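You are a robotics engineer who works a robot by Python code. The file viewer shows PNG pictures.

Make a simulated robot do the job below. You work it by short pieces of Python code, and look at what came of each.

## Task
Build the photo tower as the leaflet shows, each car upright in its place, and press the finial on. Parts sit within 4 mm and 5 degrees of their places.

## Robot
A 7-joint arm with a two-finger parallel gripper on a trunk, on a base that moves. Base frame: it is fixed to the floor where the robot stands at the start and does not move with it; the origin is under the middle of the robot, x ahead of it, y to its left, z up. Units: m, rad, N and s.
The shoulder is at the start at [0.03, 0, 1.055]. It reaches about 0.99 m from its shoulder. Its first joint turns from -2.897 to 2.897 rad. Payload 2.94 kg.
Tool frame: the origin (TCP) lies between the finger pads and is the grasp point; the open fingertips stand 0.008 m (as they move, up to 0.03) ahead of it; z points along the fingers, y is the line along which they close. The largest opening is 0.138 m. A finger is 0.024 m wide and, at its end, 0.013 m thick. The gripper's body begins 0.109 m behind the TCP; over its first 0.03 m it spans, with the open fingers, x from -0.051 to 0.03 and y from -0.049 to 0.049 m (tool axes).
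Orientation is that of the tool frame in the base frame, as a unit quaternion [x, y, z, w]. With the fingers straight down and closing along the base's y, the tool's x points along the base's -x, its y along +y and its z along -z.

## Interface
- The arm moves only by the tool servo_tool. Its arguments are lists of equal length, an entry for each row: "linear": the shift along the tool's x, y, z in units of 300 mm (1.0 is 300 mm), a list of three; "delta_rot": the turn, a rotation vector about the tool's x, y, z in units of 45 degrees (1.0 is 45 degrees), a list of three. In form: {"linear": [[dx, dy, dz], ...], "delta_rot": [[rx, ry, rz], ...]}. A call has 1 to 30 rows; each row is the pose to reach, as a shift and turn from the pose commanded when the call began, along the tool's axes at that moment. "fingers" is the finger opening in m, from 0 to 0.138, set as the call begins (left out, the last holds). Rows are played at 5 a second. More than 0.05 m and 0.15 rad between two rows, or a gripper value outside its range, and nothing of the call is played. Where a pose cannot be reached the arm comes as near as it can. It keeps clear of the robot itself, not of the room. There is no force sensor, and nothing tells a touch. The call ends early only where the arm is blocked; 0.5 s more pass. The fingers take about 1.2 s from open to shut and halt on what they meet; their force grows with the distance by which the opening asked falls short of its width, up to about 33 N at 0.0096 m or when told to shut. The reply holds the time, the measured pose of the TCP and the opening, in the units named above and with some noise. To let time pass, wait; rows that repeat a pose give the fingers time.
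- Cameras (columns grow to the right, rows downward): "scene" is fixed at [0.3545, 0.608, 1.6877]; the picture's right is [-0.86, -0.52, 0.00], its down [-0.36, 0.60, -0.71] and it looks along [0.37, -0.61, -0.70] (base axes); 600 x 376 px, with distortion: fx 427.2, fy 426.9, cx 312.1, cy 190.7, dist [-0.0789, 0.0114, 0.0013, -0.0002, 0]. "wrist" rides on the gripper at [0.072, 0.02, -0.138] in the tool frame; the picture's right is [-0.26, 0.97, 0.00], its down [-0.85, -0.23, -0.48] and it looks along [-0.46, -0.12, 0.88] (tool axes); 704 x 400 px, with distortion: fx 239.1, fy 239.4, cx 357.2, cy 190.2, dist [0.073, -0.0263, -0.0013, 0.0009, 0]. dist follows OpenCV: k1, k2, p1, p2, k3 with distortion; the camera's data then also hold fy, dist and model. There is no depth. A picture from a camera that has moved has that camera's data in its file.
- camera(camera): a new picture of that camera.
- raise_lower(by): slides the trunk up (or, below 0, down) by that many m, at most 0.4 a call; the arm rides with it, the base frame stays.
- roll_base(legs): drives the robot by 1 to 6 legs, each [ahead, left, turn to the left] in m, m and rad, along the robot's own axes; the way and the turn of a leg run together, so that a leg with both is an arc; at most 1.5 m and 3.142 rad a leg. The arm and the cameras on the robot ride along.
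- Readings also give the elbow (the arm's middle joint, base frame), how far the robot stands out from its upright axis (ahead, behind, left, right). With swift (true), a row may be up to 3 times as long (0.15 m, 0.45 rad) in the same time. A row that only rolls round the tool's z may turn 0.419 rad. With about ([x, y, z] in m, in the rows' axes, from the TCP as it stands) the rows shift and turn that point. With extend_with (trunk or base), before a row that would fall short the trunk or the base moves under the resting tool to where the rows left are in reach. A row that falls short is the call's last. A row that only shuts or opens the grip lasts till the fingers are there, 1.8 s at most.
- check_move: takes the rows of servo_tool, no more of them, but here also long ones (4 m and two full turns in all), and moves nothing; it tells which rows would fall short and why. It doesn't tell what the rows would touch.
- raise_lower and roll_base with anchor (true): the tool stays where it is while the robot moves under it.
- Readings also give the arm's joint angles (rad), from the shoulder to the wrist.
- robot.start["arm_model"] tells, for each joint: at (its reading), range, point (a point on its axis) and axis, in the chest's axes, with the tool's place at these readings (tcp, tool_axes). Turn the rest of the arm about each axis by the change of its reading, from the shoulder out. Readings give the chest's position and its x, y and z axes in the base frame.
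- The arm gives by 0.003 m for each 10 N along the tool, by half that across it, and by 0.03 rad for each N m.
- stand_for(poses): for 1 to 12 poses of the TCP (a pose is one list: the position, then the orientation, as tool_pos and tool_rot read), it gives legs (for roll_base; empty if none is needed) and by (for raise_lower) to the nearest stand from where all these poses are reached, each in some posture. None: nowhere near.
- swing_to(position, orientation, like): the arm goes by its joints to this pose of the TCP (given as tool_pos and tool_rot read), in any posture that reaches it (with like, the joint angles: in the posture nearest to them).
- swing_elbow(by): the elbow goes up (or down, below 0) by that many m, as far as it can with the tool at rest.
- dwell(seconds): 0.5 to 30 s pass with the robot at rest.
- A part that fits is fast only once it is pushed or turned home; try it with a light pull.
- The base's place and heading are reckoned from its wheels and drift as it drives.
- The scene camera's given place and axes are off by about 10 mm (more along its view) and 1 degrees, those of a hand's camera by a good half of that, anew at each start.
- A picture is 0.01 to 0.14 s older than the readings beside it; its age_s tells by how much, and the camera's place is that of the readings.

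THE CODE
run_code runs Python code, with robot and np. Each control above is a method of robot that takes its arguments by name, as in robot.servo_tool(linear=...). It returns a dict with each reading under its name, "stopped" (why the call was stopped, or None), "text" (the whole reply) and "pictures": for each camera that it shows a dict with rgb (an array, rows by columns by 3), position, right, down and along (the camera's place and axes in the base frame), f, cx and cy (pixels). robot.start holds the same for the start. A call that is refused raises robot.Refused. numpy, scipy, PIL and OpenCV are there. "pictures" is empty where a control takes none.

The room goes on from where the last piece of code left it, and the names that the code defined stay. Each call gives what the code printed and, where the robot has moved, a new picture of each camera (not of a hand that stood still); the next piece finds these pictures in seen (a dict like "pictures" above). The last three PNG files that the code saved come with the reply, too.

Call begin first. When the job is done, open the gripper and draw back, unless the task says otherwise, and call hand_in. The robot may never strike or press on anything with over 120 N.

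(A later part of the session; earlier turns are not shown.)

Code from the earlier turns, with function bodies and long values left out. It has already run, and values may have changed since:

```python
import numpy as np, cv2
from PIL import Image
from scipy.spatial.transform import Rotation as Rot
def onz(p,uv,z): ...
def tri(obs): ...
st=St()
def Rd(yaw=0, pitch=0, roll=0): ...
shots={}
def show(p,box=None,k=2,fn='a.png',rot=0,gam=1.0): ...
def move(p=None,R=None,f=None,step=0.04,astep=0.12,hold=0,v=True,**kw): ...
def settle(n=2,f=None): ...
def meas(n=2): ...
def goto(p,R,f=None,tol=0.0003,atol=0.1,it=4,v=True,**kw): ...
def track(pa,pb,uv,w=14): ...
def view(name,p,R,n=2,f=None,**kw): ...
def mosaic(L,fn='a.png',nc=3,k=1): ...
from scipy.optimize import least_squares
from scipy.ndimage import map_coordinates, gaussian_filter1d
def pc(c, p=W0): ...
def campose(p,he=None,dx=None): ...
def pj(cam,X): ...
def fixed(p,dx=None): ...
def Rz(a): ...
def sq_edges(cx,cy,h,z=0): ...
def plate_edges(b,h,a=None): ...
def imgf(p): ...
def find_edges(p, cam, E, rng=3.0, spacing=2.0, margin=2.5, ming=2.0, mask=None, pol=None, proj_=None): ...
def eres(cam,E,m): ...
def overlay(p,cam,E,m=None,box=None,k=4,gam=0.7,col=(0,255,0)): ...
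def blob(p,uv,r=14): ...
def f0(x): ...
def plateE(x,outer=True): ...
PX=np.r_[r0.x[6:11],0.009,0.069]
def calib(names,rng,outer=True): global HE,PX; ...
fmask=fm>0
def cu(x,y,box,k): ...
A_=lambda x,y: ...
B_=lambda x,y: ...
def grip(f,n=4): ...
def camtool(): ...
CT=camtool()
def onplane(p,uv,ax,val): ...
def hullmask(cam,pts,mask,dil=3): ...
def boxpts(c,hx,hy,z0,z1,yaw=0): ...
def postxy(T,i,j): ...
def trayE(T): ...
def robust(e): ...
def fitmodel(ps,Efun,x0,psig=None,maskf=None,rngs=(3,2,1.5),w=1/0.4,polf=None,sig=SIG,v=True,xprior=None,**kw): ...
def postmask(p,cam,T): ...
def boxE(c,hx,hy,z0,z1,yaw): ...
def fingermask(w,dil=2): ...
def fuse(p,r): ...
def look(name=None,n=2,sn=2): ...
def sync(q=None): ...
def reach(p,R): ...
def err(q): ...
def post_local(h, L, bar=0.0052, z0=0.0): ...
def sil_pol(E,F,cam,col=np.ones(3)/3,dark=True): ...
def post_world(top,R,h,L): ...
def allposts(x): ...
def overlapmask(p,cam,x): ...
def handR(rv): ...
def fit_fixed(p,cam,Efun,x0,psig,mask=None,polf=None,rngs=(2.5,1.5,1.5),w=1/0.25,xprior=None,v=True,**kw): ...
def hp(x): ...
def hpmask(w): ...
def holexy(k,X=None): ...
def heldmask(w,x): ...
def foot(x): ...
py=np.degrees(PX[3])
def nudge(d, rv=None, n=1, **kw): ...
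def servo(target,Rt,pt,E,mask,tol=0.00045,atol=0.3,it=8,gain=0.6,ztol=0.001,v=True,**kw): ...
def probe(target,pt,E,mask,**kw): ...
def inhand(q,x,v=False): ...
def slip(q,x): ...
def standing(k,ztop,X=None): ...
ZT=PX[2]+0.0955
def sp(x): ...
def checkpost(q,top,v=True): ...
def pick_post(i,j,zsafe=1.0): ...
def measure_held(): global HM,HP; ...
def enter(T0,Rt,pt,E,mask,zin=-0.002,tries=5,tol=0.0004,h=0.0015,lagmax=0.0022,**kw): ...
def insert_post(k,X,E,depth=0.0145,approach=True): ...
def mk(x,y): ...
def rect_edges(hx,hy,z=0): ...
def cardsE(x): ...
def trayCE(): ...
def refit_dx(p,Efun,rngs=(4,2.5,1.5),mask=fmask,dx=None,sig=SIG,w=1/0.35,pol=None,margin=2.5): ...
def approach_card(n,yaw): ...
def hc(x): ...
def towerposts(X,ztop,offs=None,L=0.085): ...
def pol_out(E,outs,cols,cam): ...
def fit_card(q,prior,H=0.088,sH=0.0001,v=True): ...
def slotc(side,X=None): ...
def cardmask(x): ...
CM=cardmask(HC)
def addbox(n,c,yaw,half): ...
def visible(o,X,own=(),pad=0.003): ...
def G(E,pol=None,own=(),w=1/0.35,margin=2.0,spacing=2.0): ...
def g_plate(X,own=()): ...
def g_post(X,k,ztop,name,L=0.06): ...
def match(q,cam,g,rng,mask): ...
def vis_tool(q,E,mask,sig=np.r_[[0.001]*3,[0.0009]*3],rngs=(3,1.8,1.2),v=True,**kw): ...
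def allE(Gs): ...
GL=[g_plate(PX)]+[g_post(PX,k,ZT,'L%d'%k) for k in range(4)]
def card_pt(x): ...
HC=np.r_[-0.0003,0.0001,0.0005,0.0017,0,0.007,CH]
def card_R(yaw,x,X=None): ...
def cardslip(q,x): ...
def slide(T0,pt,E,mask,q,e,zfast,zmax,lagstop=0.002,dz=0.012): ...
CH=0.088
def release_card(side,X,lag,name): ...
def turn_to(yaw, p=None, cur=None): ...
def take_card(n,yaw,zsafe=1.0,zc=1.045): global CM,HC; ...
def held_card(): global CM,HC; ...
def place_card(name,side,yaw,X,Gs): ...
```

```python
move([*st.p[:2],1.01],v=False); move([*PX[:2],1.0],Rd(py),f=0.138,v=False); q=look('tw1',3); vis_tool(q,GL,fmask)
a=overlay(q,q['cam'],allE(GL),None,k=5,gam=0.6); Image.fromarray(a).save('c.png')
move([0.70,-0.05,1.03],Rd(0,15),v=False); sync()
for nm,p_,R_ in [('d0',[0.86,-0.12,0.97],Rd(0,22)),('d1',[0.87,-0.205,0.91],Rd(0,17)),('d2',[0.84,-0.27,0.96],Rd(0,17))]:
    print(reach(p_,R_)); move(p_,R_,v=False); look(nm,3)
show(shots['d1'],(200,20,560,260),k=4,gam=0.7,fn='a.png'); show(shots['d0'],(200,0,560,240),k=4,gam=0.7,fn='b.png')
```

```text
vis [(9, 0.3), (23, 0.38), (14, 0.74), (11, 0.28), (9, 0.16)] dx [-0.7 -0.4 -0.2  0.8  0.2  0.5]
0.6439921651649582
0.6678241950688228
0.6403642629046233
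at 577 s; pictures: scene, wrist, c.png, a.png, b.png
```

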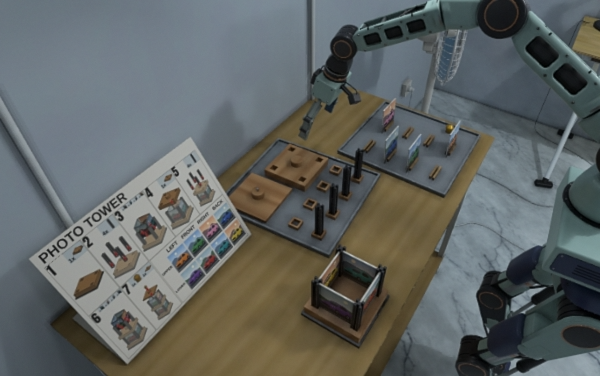

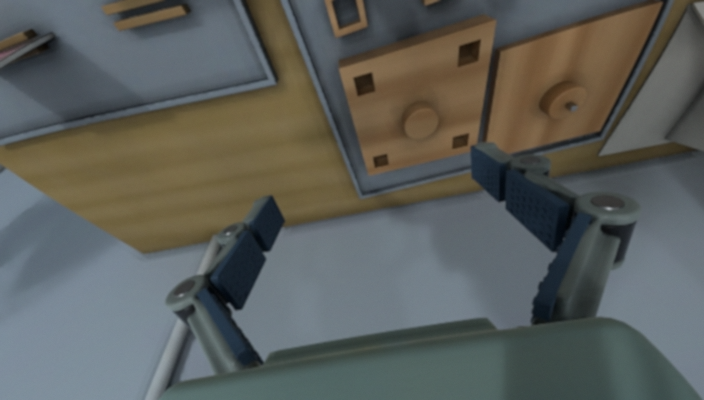

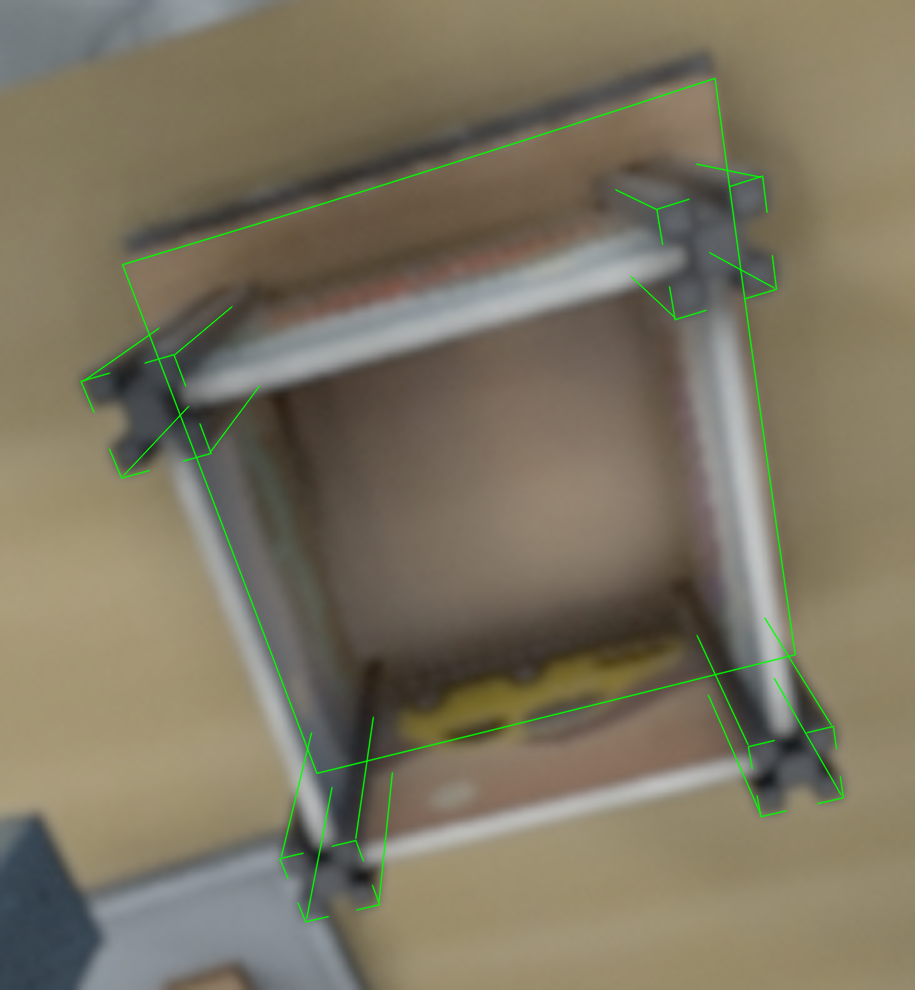

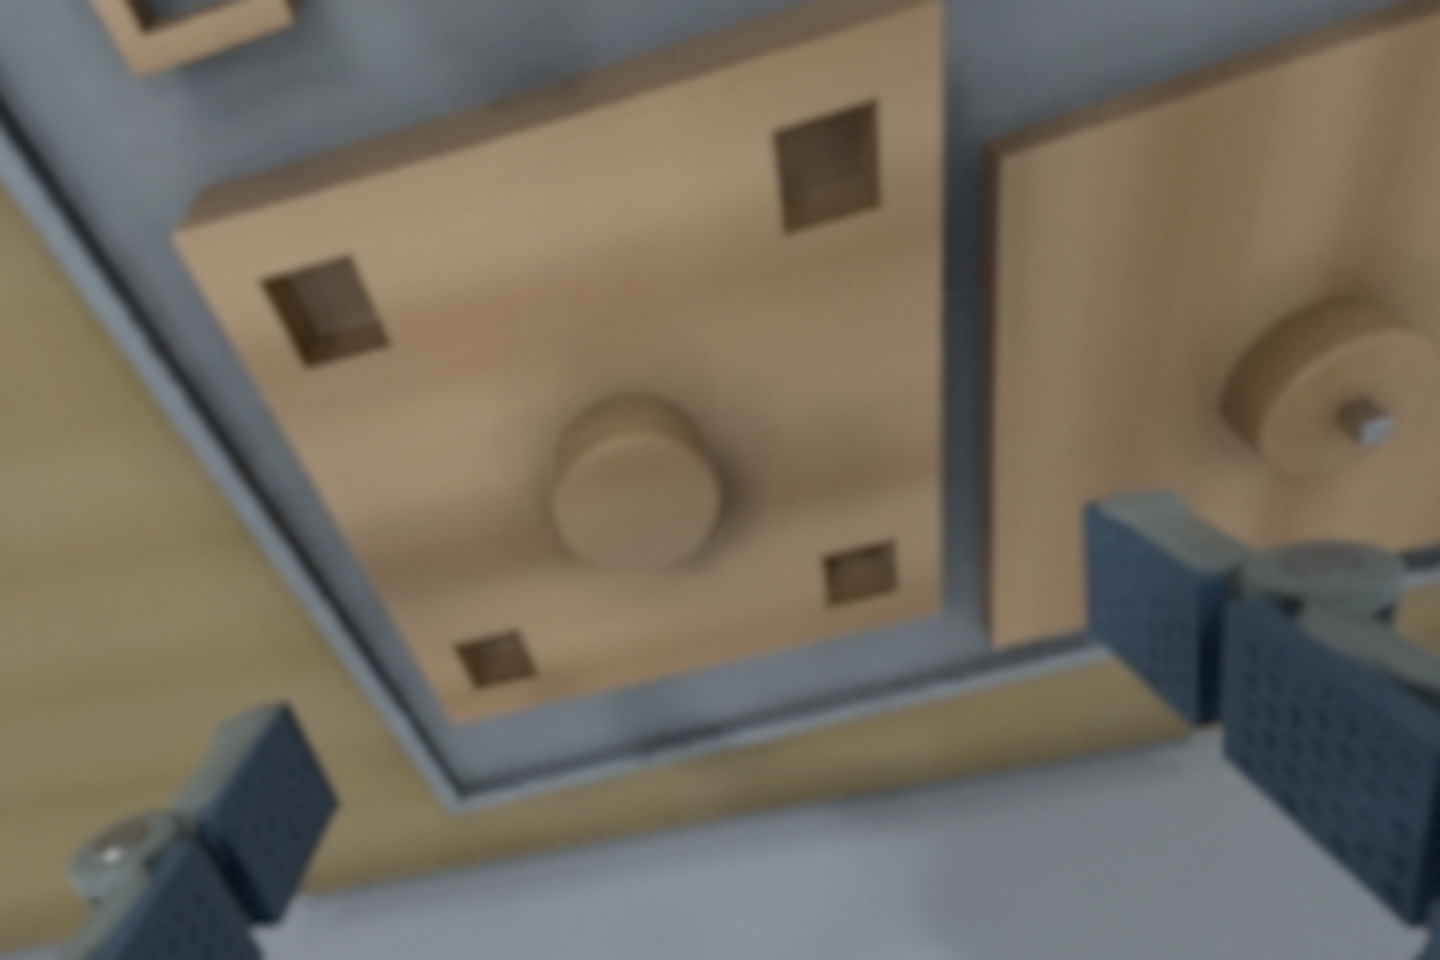

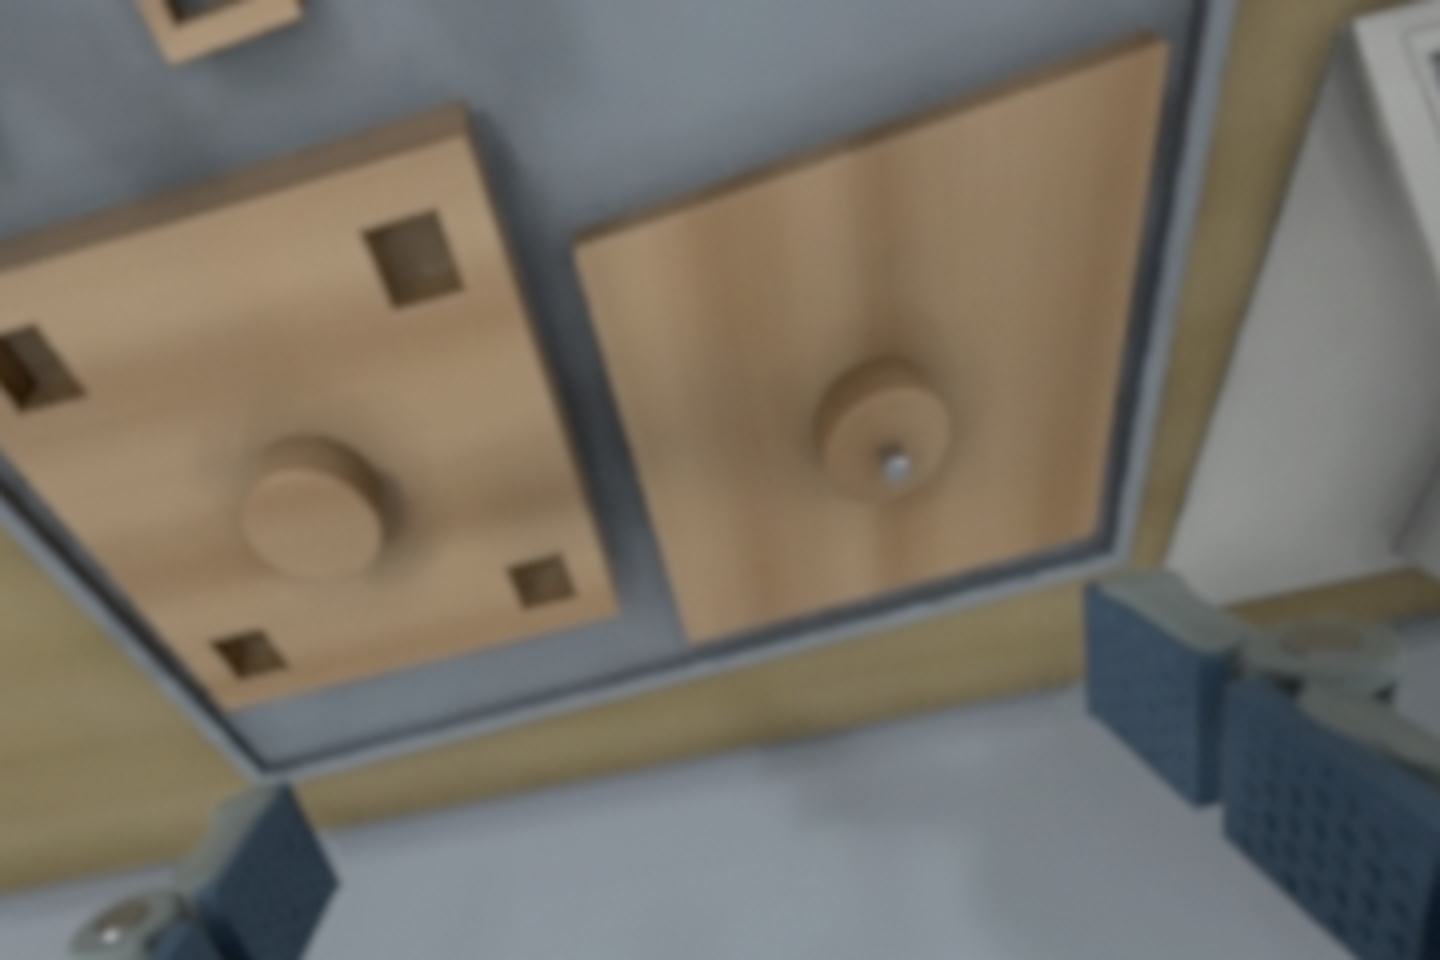

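```python
ps=[shots[k] for k in ('d0','d1','d2')]
d0,d1,d2=[fixed(p) for p in ps]
hs=[tri([(d0,cu(*a,(200,0),4)),(d1,cu(*b,(200,20),4))])[0] for a,b in [((412,259),(827,166)),((542,581),(861,573)),((249,653),(496,659))]]
print(hs)
yaw=np.arctan2(*(hs[1]-hs[0])[[1,0]]); DK=np.r_[(hs[0]+hs[2])/2,yaw,PX[4:]]
DK,cams,Ms,dx=fitmodel(ps,lambda x,c:plateE(x),DK,psig=[.01,.01,.01,.05,0.0001,0.001,0.001],maskf=lambda p,c,x:fmask)
def circ(c,r,a0=0,a1=360,n=16):
    t=np.radians(np.linspace(a0,a1,n+1)); P_=np.array(c)+np.c_[r*np.cos(t),r*np.sin(t),0*t]; return np.stack([P_[:-1],P_[1:]],1)
def multi(Ef,x0,psig,idx=(0,1,2),rngs=(2.5,1.5),**kw):
    x=np.array(x0,float)
    for rng in rngs:
        M_=[find_edges(ps[i],cams[i],Ef(x),rng=rng,mask=fmask,margin=0.7,spacing=1.5,ming=1.0,**kw) for i in idx]
        r=least_squares(lambda z:np.concatenate([(z-x0)/np.array(psig)]+[robust(eres(cams[i],Ef(z),m)/0.3) for i,m in zip(idx,M_)]),x,x_scale=0.001); x=r.x
    print(np.round(x*1000,2),np.round(np.sqrt(np.diag(np.linalg.inv(r.jac.T@r.jac)))*1000,2),[len(m['i']) for m in M_]); return x,M_
kE=lambda x:np.concatenate([circ(DK[:3]+[0,0,x[1]],x[0]),circ(DK[:3],x[0],130,230,5)])
KN,Mk=multi(kE,[0.017,0.015],[0.01,0.01])
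bE=lambda x:plateE(DK)[16:17]-[0,0,x[0]]
TH,Mb=multi(bE,[0.026],[0.01])
cr=[tri([(d0,cu(*a,(200,0),4)),(d1,cu(*b,(200,20),4))])[0] for a,b in [((576,246),(1001,155)),((690,643),(997,646))]]; print(cr)
yaw=np.arctan2(*(cr[1]-cr[0])[[1,0]]); RF=np.r_[(cr[0]+cr[1])/2+Rz(yaw)@[0,0.07,0],yaw,0.07]
rE=lambda x:rect_edges(x[4],x[4])@Rz(x[3]).T+x[:3]
RF,Mr=multi(rE,RF,[.01,.01,.01,.05,.002],rngs=(3,2,1.5))
rkE=lambda x:np.concatenate([circ(RF[:3]+[0,0,x[1]],x[0]),circ(RF[:3],x[0],160,250,5)])
RK,Mrk=multi(rkE,[0.017,0.015],[0.01,0.01])
RT,Mrt=multi(lambda x:rE(RF)[:1]-[0,0,x[0]],[0.010],[0.01])
print('pin top',tri([(d0,cu(895,465,(200,0),4)),(d1,cu(1376,428,(200,20),4))]))
mosaic([overlay(ps[i],cams[i],np.concatenate([plateE(DK),kE(KN),bE(TH),rE(RF),rkE(RK),rE(RF)[:1]-[0,0,RT[0]]]),None,k=3,gam=0.7) for i in (0,1)],nc=1,fn='e.png')
```

```text
[array([ 0.8235, -0.1572,  0.8293]), array([ 0.9224, -0.1579,  0.8297]), array([ 0.9217, -0.2574,  0.8287])]
x [ 872.98 -206.88  829.95  -12.47   49.4     9.12   69.98] 
sd [0.49 0.43 0.61 0.76 0.09 0.03 0.14]
  n 351 rms 0.16 [ 0.  -0.5  0.5  1.6 -0.9  0.5]
  n 432 rms 0.13 [ 0.   0.3  0.  -0.  -0.6 -0.2]
  n 344 rms 0.11 [-0.1  0.2 -0.6 -0.5 -0.2 -0.3]
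[17.87 16.61] [0.02 0.06] [73, 86, 78]
[23.09] [0.05] [96, 123, 102]
[array([ 0.8375, -0.1204,  0.814 ]), array([ 0.9744, -0.1186,  0.8186])]
[906.02 -50.13 817.1   17.    70.3 ] [0.05 0.04 0.07 0.27 0.02] [327, 343, 312]
[17.84 16.48] [0.03 0.05] [69, 86, 76]
[10.53] [0.04] [103, 110, 99]
pin top (array([ 0.9039, -0.0508,  0.8448]), [0.0004, 0.0004])
at 577 s; pictures: e.png
```

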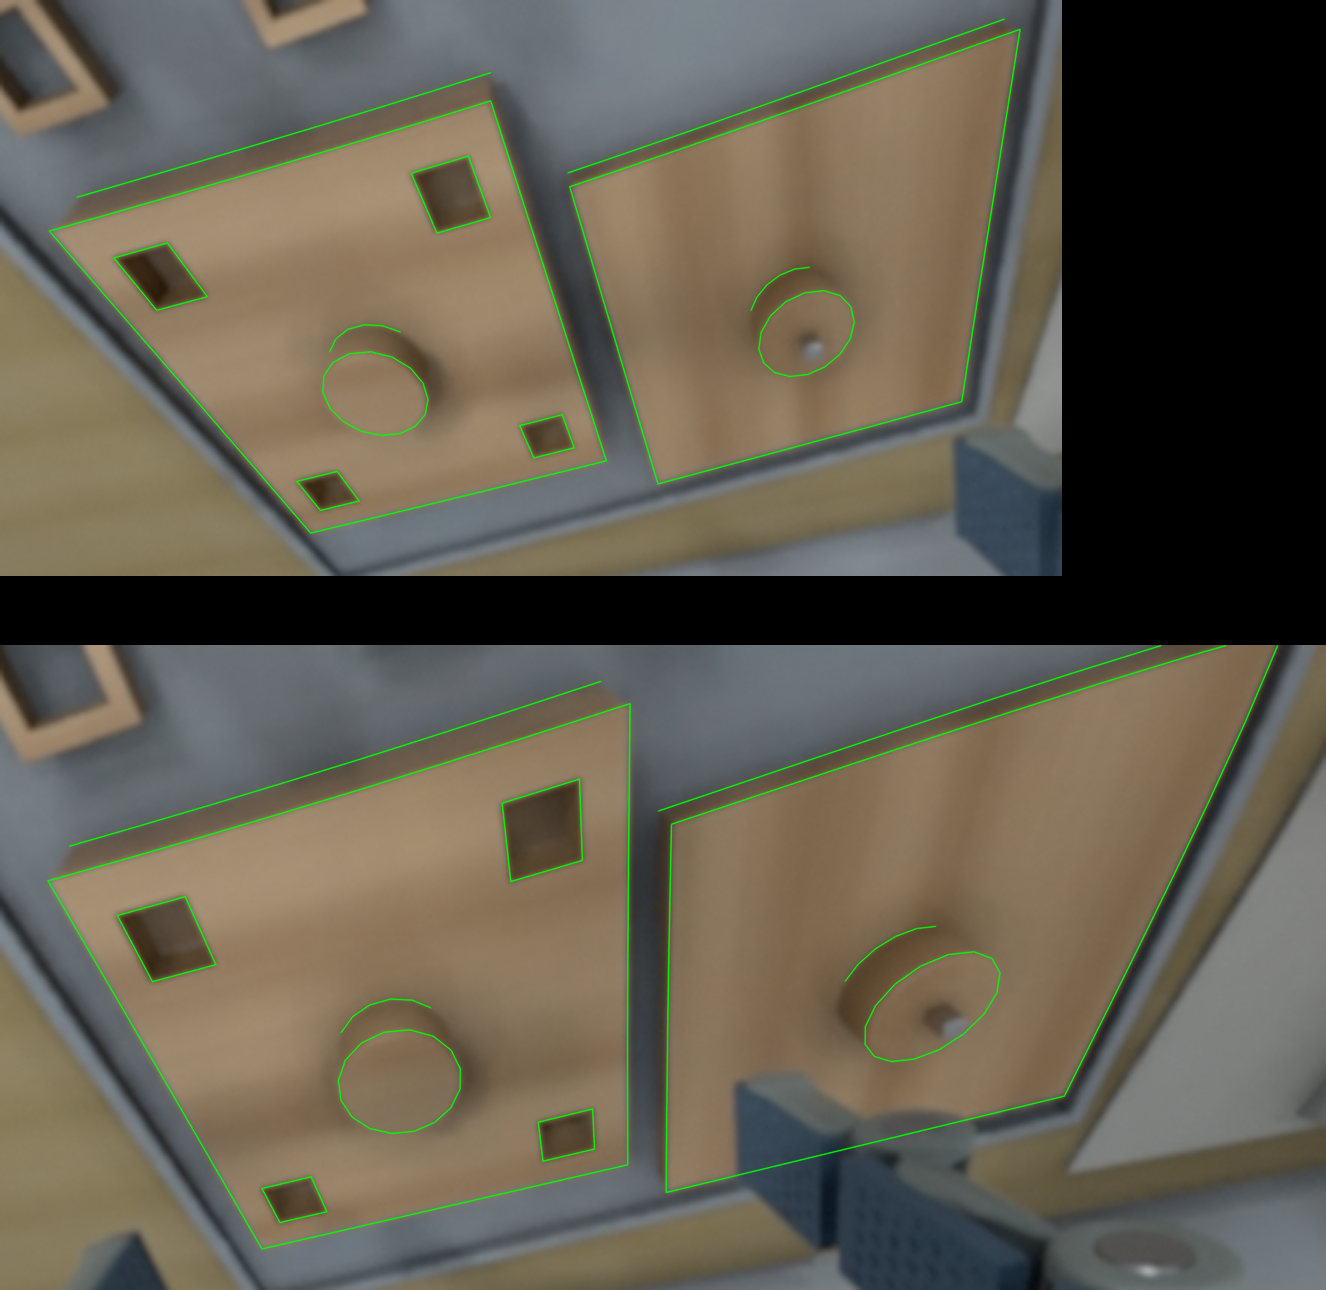

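```python
DT=0.0235; KP=np.array([0,0.0003,0.0233])
Rp=Rd(py,15); zdeck=ZT+0.004+DT
pp=np.r_[PX[:2],zdeck+0.0105]-Rp.apply(KP); print(pp)
move([0.72,-0.1,1.04],Rd(0,15),f=0.036,v=False); move(pp+[0,0,0.04],Rp,v=False); sync(); move(pp,Rp,v=False)
q=look('ref_deck',4); vis_tool(q,GL,fingermask(0.036)); print(q['V'][0]-pp)
a=overlay(q,q['cam'],np.concatenate([allE(GL),np.array(boxE(PX[:2],0.07,0.07,zdeck-DT,zdeck,PX[3]))]),q['m'],box=(200,20,520,300),k=5,gam=0.6); Image.fromarray(a).save('a.png')
```

```text
[0.5317 0.1289 0.989 ]
   vis [(9, 0.49), (33, 0.16), (32, 0.39), (0, 0), (0, 0)] dx [ 0.1 -0.7 -0.4  1.3 -0.   0.6]
[ 0.0032  0.0021 -0.0015]
at 583 s; pictures: scene, wrist, a.png
```

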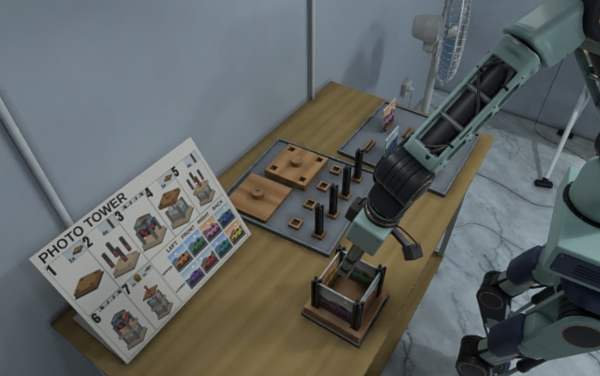

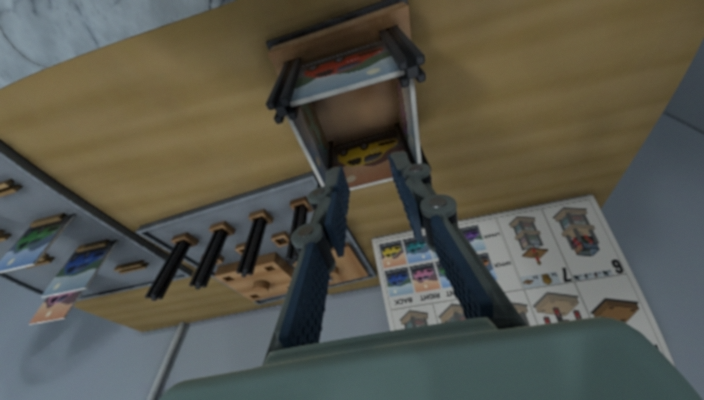

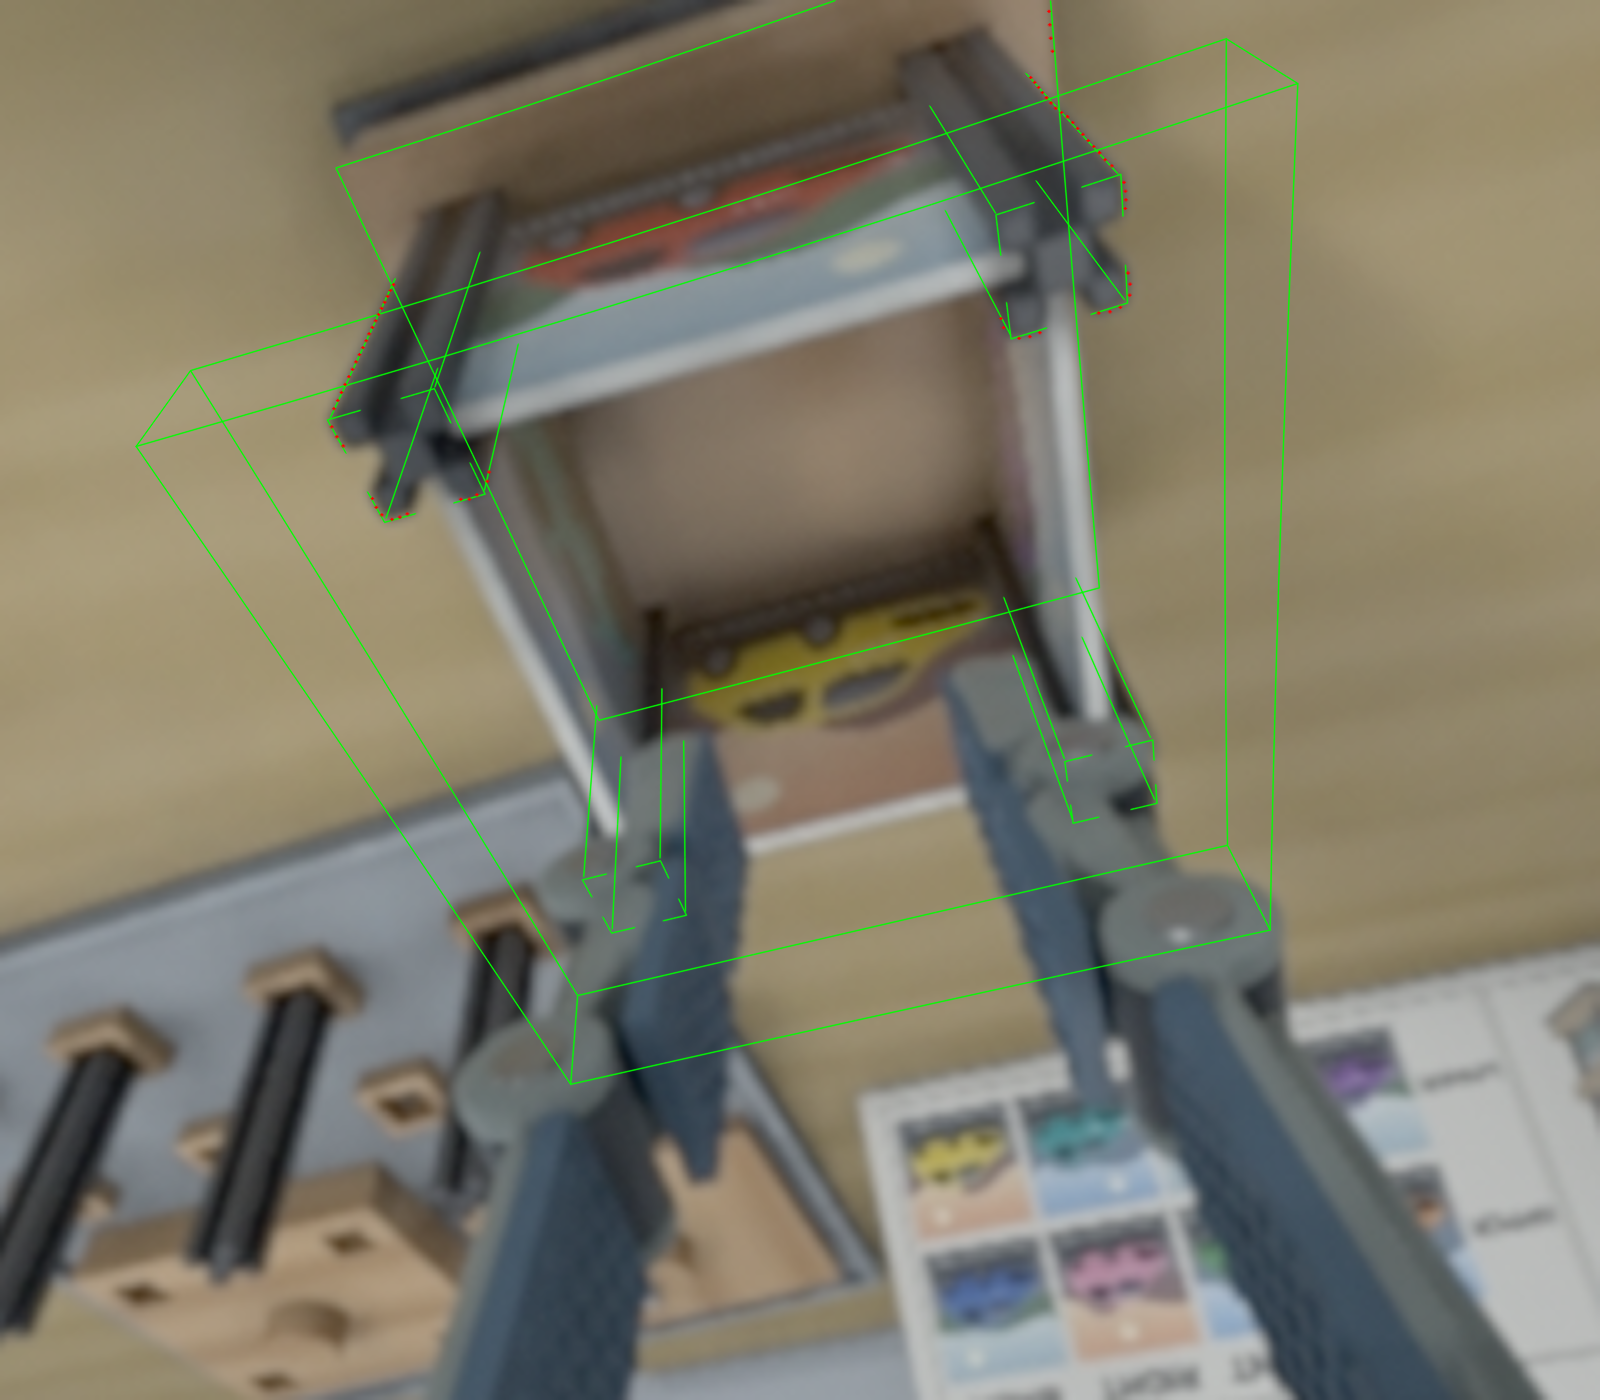

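```python
move([*PX[:2],1.0],Rd(py),f=0.138,v=False)
def around(prefix,z):
    L=[]
    for yw in (0,-90,0,90,180):
        if yw==0 and L: move([*PX[:2],z],Rd(py),v=False); continue
        R_=Rd(py+yw); move(np.r_[PX[:2],z]+R_.apply([-0.005,0,0]),R_,v=False); L.append(look(prefix+str(yw),3))
    move(R=Rd(90),v=False); move([*PX[:2],z+0.02],Rd(py),v=False); print(st.last['joint angles'],st.last['elbow'])
    return L
LV=around('lt',0.985)
def fit_tops(L,X,zt,pre,extra,v=True):
    x=np.r_[np.zeros(8),zt,0.00835]; dx=np.zeros((len(L),6))
    def grp(x,k):
        Xo=X.copy(); Xo[:2]=X[:2]+x[2*k:2*k+2]
        E,F=post_world(np.r_[holexy(k,Xo),x[8]],Rz(X[3]),x[9],0.03); E=E[:12].copy();F=F[:12]
        c=holexy(k,Xo); E[:4,:,:2]=c+(E[:4,:,:2]-c)*(8.2/8.35); return E,F
    for rng in (2.5,1.5,1.2):
        Ms=[]
        for q,d in zip(L,dx):
            cam=campose(q,None,d); mk_=fingermask(q['w']); ms=[]
            for k in range(4):
                E,F=grp(x,k); ms.append(match(q,cam,G(E,sil_pol(E,F,cam),(pre+str(k),),margin=1.8,spacing=1.2),rng,mk_))
            Ms.append((ms,[match(q,cam,g,rng,mk_) for g in extra]))
        def f(z):
            o=[z[:8]/0.001,[(z[8]-zt)/0.0005,(z[9]-0.00835)/0.0003]]; Es=[grp(z,k)[0] for k in range(4)]
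            for j,q in enumerate(L):
                d=z[10+6*j:16+6*j]; cam=campose(q,None,d); o.append(d/np.r_[[0.0007]*3,[0.0009]*3])
                o+=[robust(eres(cam,Es[k],Ms[j][0][k])/0.4) for k in range(4)]+[robust(eres(cam,g['E'],m)/0.35) for g,m in zip(extra,Ms[j][1])]
            return np.concatenate(o)
        r=least_squares(f,np.r_[x,dx.ravel()],x_scale=0.001); x=r.x[:10]; dx=r.x[10:].reshape(-1,6)
    print('tops',np.round(x[:8].reshape(4,2)*1000,2).tolist(),'z',x[8],'h',x[9]); print(np.round(np.sqrt(np.diag(np.linalg.inv(r.jac.T@r.jac)))[:10]*1000,2)); print(np.round(dx*1000,1))
    ims=[]
    for j,q in enumerate(L):
        q['cam']=campose(q,None,dx[j]); ims.append(overlay(q,q['cam'],np.concatenate([grp(x,k)[0] for k in range(4)]+[g['E'] for g in extra]),dict(u=np.concatenate([m['u'] for m in Ms[j][0]+Ms[j][1]])),k=3,gam=0.6))
    return x,ims
xt,ims=fit_tops(LV+[shots['tw1'],shots['ref_deck']],PX,ZT,'L',[g_plate(PX)])
mosaic(ims[:4],nc=2,fn='a.png')
```

```text
[-0.356, 0.684, 0.476, 1.569, -0.354, 0.979, 1.009] [0.3529, -0.1161, 1.444]
tops [[-0.35, 0.23], [0.16, 0.8], [0.38, 0.55], [0.33, -0.03]] z 0.9287629851886775 h 0.008417290974389112
[0.15 0.14 0.15 0.12 0.16 0.13 0.16 0.15 0.39 0.03]
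[[-0.2 -0.  -0.1  0.6 -0.3 -0.1]
 [ 0.1  0.8 -0.6 -0.3 -0.3 -0.2]
 [-0.2 -0.1  0.2  0.5  0.6 -1.2]
 [ 0.9  0.5 -0.  -0.6  0.4 -0.9]
 [-0.8 -0.1  0.4  0.4  0.   0.6]
 [-0.3 -0.1  0.5 -0.1  0.1  0.2]]
at 606 s; pictures: scene, wrist, a.png
```

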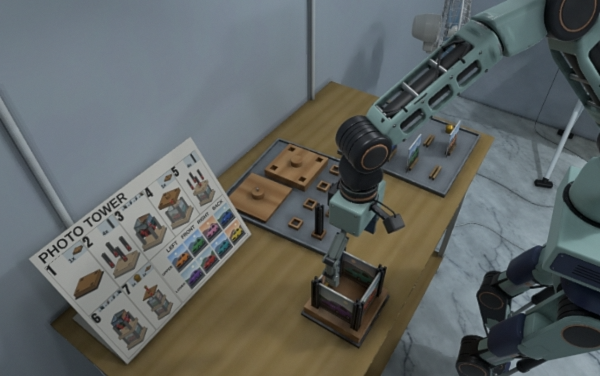

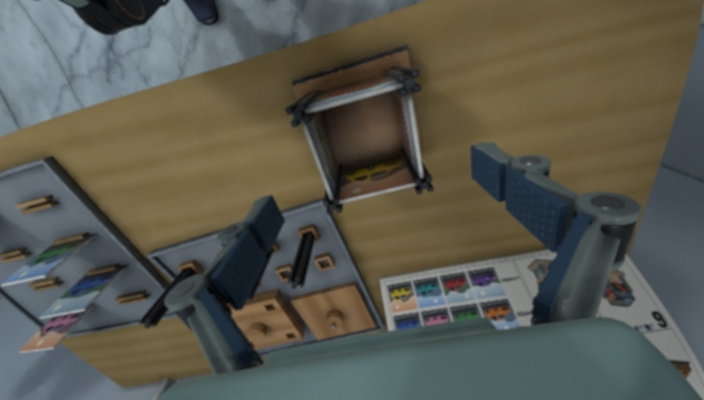

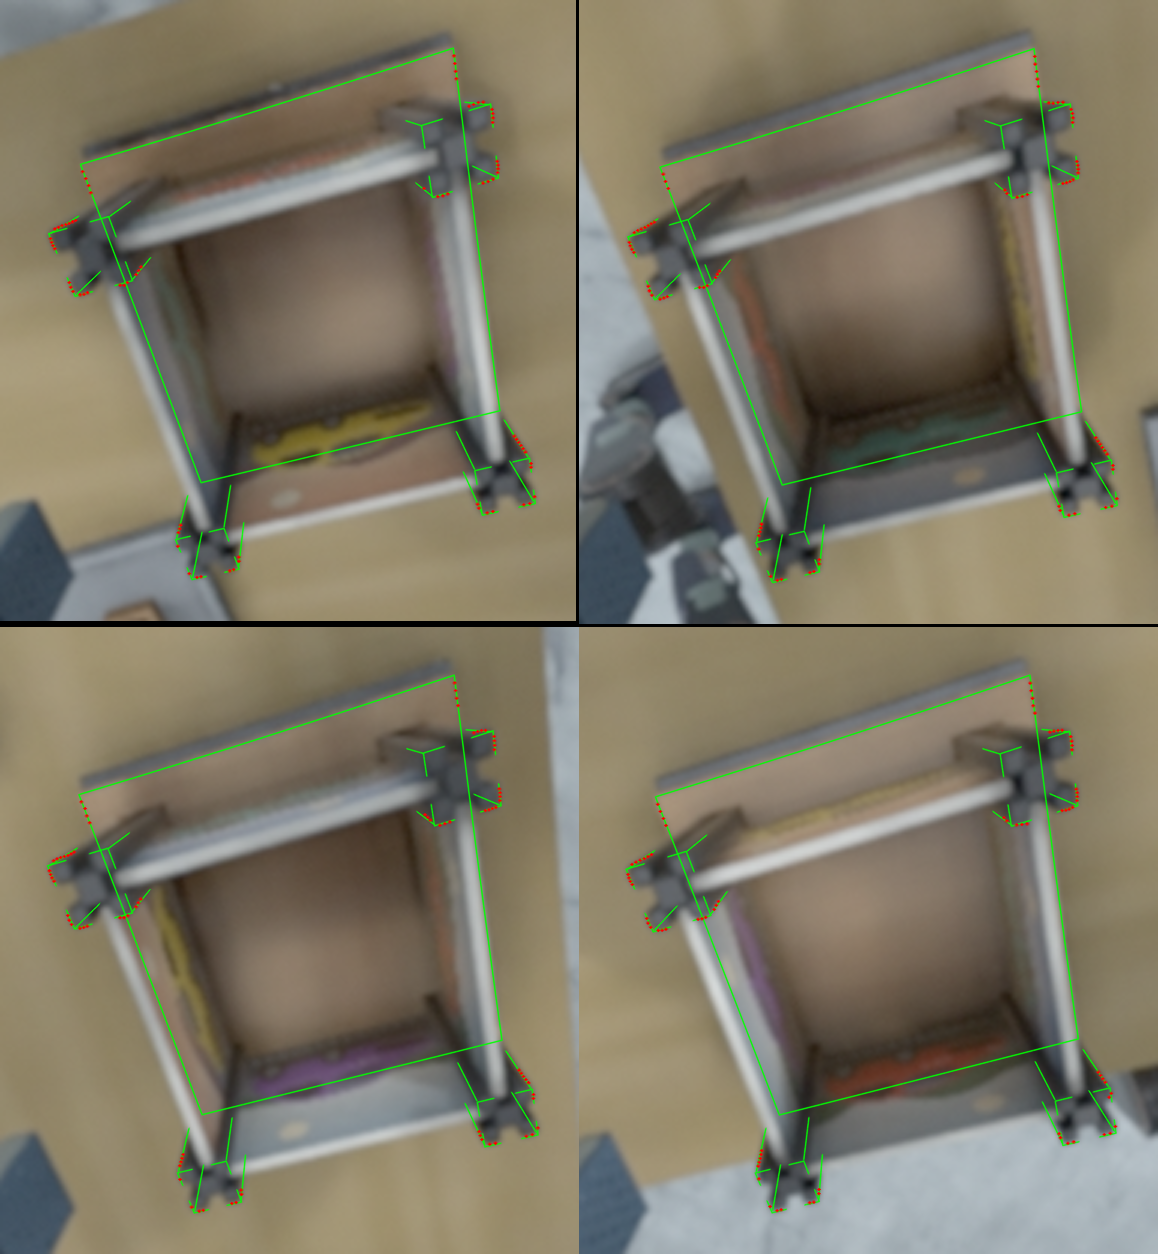

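```python
def camdict(q):
    d=dict(q); d['position']=q['cam'][0]; d['right'],d['down'],d['along']=q['cam'][1].T; return d
def landmark(q,A,B,shift,rng=2.0,pol=None,margin=1.5):
    # straight edge near AB; its ends may shift along 'shift'. returns segment and colour polarity as seen in q
    A=np.array(A,float);B=np.array(B,float);s_=np.array(shift,float); cam=q['cam']
    Ef=lambda x:np.array([[A+x[0]*s_,B+x[1]*s_]])
    x,m=fit_fixed(q,cam,Ef,[0,0],[0.003,0.003],polf=(lambda x,c:[pol]) if pol is not None else None,rngs=(rng,1.2),margin=margin,spacing=1,v=False,ming=1.0)
    im=imgf(q); sm=lambda U:np.stack([map_coordinates(im[...,c],[U[:,1],U[:,0]],order=1) for c in range(3)],1).mean(0)
    g=sm(m['u']+m['n'])-sm(m['u']-m['n']); e=eres(cam,Ef(x),m)
    print('lm',np.round(x*1000,2),len(e),'rms %.2f'%np.sqrt(np.mean(e**2)),np.round(g))
    return Ef(x)[0],g/np.linalg.norm(g)
def W_(x,y,z,X=PX): return np.r_[X[:2]+Rz(X[3])[:2,:2]@[x,y],z]
ex,ey=Rz(PX[3])[:,0],Rz(PX[3])[:,1]
q=shots['ref_deck']
show(q,(250,0,430,110),k=8,gam=0.6,fn='e.png')
cd=camdict(q)
for uv in [(266.5,41.5),(268.5,48.5),(266.7,53.3)]: print([np.round((Rz(PX[3]).T@(onz(cd,uv,z)-np.r_[PX[:2],0]))*1000,1) for z in (0.803,0.81,0.833)])
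```

```text
[array([-74.5, -73.8, 803. ]), array([-75.5, -71.8, 810. ]), array([-78.7, -65. , 833. ])]
[array([-68.3, -75.1, 803. ]), array([-69.4, -73. , 810. ]), array([-73.1, -66.1, 833. ])]
[array([-64.8, -79.2, 803. ]), array([-66. , -77.1, 810. ]), array([-69.9, -69.9, 833. ])]
at 606 s; pictures: e.png
```

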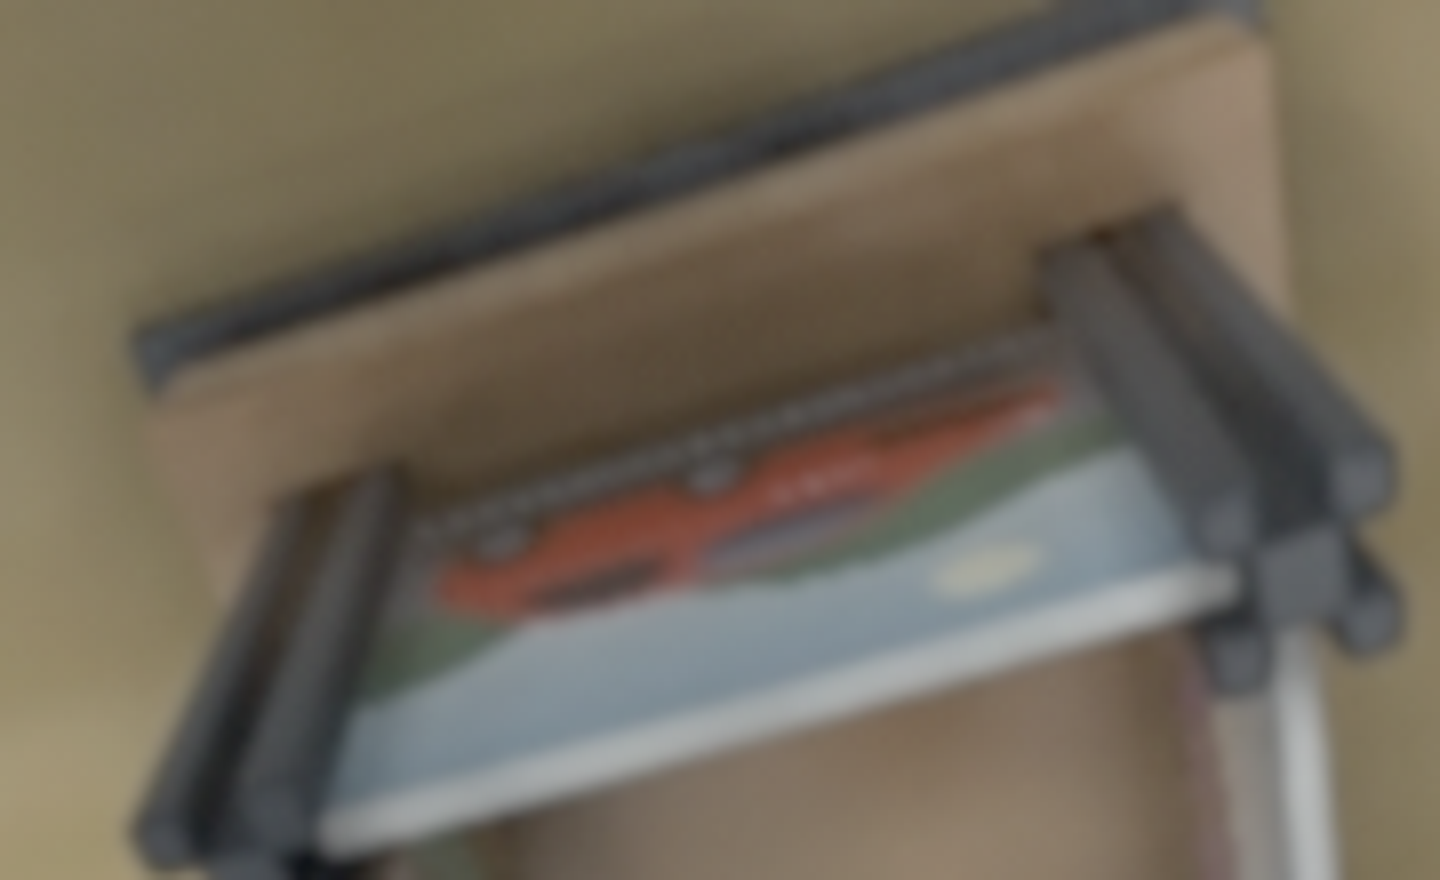

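```python
q=shots['ref_deck']; LM=[]
LM.append(landmark(q,W_(-0.070,-0.064,0.809),W_(-0.070,0.064,0.809),ex))
LM.append(landmark(q,W_(-0.0745,-0.068,0.803),W_(-0.0745,0.04,0.803),ex))
LM.append(landmark(q,W_(-0.068,0.0697,PX[2]),W_(-0.045,0.0697,PX[2]),ey))
LM.append(landmark(q,W_(-0.0577,0.0577,0.835),W_(-0.0577,0.0577,0.88),ey))
LM.append(landmark(q,W_(-0.0577,-0.0577,0.835),W_(-0.0577,-0.0577,0.88),ey))
LM.append(landmark(q,W_(-0.058,0.041,PX[2]),W_(-0.058,0.058,PX[2]),ex))
LM.append(landmark(q,W_(-0.058,-0.041,PX[2]),W_(-0.058,-0.058,PX[2]),ex))
LM.append(landmark(q,onz(cd,(60,65),0.803),onz(cd,(205,12),0.803),ex,rng=4))
LM.append(landmark(q,onz(cd,(480,215.5),0.803),onz(cd,(585,197.5),0.803),ex,rng=4))
ALL=tuple(['L0','L1','L2','L3','red','teal','purple','yellow'])
GD=[G([l[0]],[l[1]],ALL,w=1/0.3 if i<7 else 1/0.8,margin=1.5,spacing=1.5 if i<7 else 5) for i,l in enumerate(LM)]
c0=q['cam']; q2=dict(q); vis_tool(q2,GD,fingermask(0.036)); print((q2['cam'][0]-c0[0])*1000)
Image.fromarray(overlay(q2,q2['cam'],allE(GD),q2['m'],k=2,gam=0.6)).save('b.png')
Rg=Rd(np.degrees(DK[3]),15); KT=DK[:3]+[0,0,0.0105]; DE=plateE(DK)
move([0.72,-0.15,1.03],Rg,f=0.055,v=False); move(KT+[0,0,0.11]-Rg.apply(KP),Rg,v=False); sync()
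move(KT+[0,0,0.03]-Rg.apply(KP),Rg,v=False)
FM55=fingermask(0.055)
q,e=servo(KT+[0,0,0.022],Rg,KP,DE,FM55,tol=0.001,it=3,ztol=0.002,occ=[])
move(KT+[0,0,0.002]-Rg.apply(KP),Rg,v=False,step=0.01)
q,e=servo(KT,Rg,KP,DE,FM55,tol=0.0006,it=6,ztol=0.0007,occ=[])
Image.fromarray(overlay(q,q['cam'],DE,q['m'],k=4,gam=0.6)).save('a.png')
```

```text
lm [-0.58 -0.49] 125 rms 0.05 [35. 28. 19.]
lm [-1.25 -1.7 ] 102 rms 0.23 [-14. -11.  -4.]
lm [0.01 0.06] 27 rms 0.07 [22. 17. 17.]
lm [0.58 0.56] 13 rms 0.02 [-34. -26. -19.]
lm [-0.33  0.23] 15 rms 0.04 [30. 23. 15.]
lm [-0.99 -0.96] 16 rms 0.08 [-23. -17. -12.]
lm [-1.46 -1.16] 14 rms 0.10 [22. 18. 12.]
lm [-2.27 -0.94] 153 rms 0.10 [-11. -24. -43.]
lm [ 3.77 -5.16] 106 rms 0.08 [29. 34. 40.]
   vis [(84, 0.05), (68, 0.23), (18, 0.07), (9, 0.02), (10, 0.04), (11, 0.08), (10, 0.11), (31, 0.11), (21, 0.08)] dx [-0.3 -0.1  0.4 -0.  -0.   0.1]
[-0.0048 -0.0053 -0.1013]
   vis n 320 rms 0.13 dx [ 0.3 -0.3  0.3 -0.4 -0.8 -0.1]
  it 0 miss [ 0.81 -1.12 11.84] [-0.21  0.02 -0.06]
  it 1 miss [-0.16 -0.54 -0.92] [-0.15  0.01 -0.07]
   vis n 338 rms 0.16 dx [ 0.4  0.3  0.4 -0.3 -0.   0.1]
  it 0 miss [-0.96  0.41  1.76] [-0.14 -0.   -0.06]
  it 1 miss [-0.94  0.4  -0.18] [-0.17 -0.   -0.07]
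  it 2 miss [ 0.39  0.07 -0.24] [-0.13  0.   -0.06]
at 616 s; pictures: scene, wrist, b.png, a.png
```

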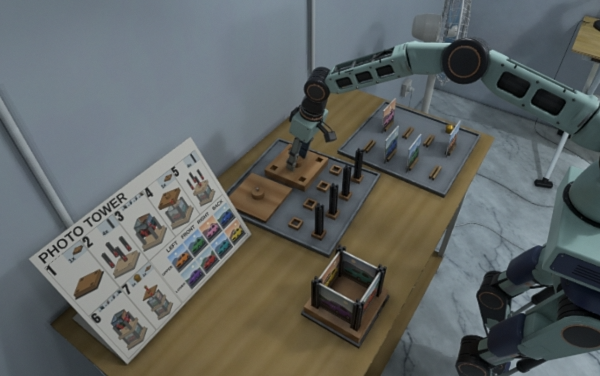

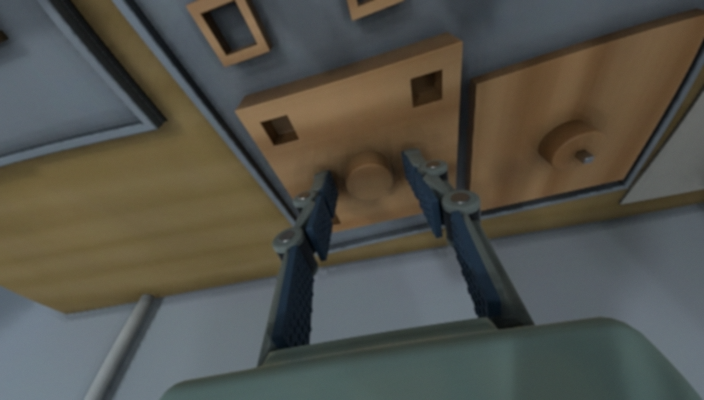

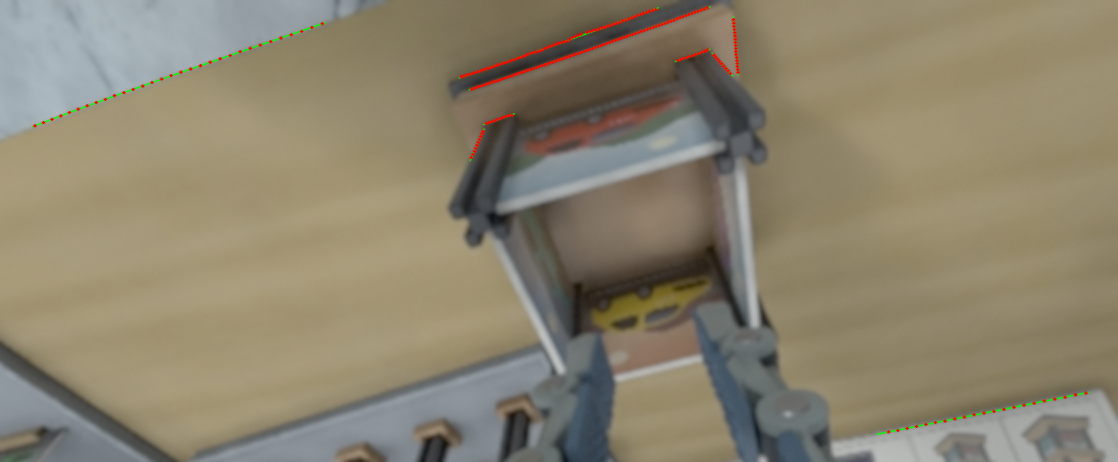

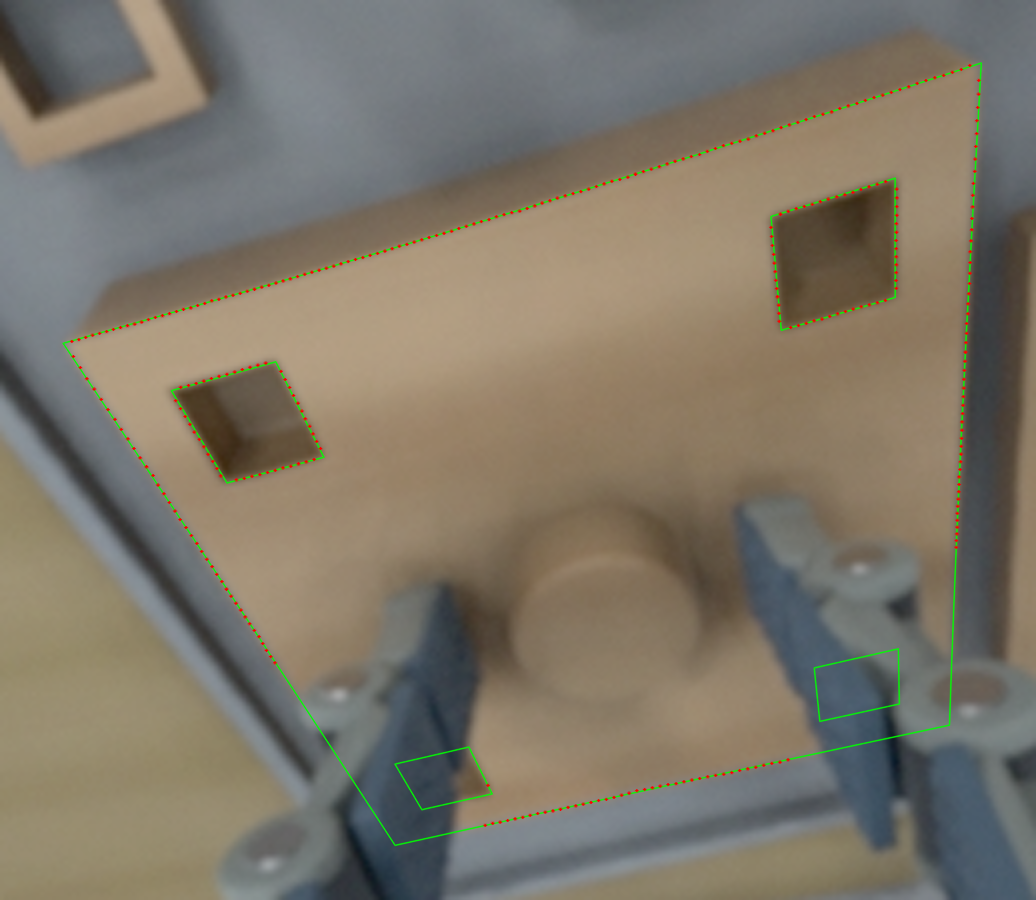

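```python
pos,R=q['V']; Rin0=(R.inv()*Rot.from_matrix(Rz(DK[3]))); tin0=R.inv().apply(DK[:3]-pos)
DL=plate_edges(DK[4],DK[5],DK[6])
def heldE(x,L=None): return (DL if L is None else L)@(Rot.from_rotvec(x[3:6])*Rin0).as_matrix().T+x[:3]
def fit_held(q,x0,L=None,v=True,rngs=(3,1.5,1.2),psig=[0.002]*3+[0.02]*3):
    x,m=fit_fixed(q,CT,lambda x:heldE(x,L),x0,psig,mask=fingermask(q['w']),rngs=rngs,v=v); q['hm']=m; return x
HD0=fit_held(q,np.r_[tin0,0,0,0]); print(tin0*1000)
print(grip(0.0,6)); q=look(n=2); HD=fit_held(q,HD0)
nudge([0,0,0.015],step=0.004); q=look(n=2); HD=fit_held(q,HD); print(q['w'],err(q))
Image.fromarray(overlay(q,CT,heldE(HD),q['hm'],k=4,gam=0.6)).save('a.png')
```

```text
x [ 3.02  0.23 33.11 -1.41 -0.24 -0.13] sd [0.02 0.03 0.04 1.21 0.52 0.26] n 344 rms 0.15
[ 3.0294  0.2505 33.1105]
0.0357
x [ 3.3   0.17 33.28  6.13 -3.52 -2.17] sd [0.02 0.03 0.04 1.1  0.61 0.24] n 357 rms 0.16
x [  3.19   0.12  32.94   8.2  -11.84  -1.94] sd [0.02 0.03 0.04 1.11 0.66 0.24] n 357 rms 0.17
0.0357 (array([-0.1,  0.7, -0.9]), array([0.46, 0.35, 0.01]))
at 620 s; pictures: scene, wrist, a.png
```

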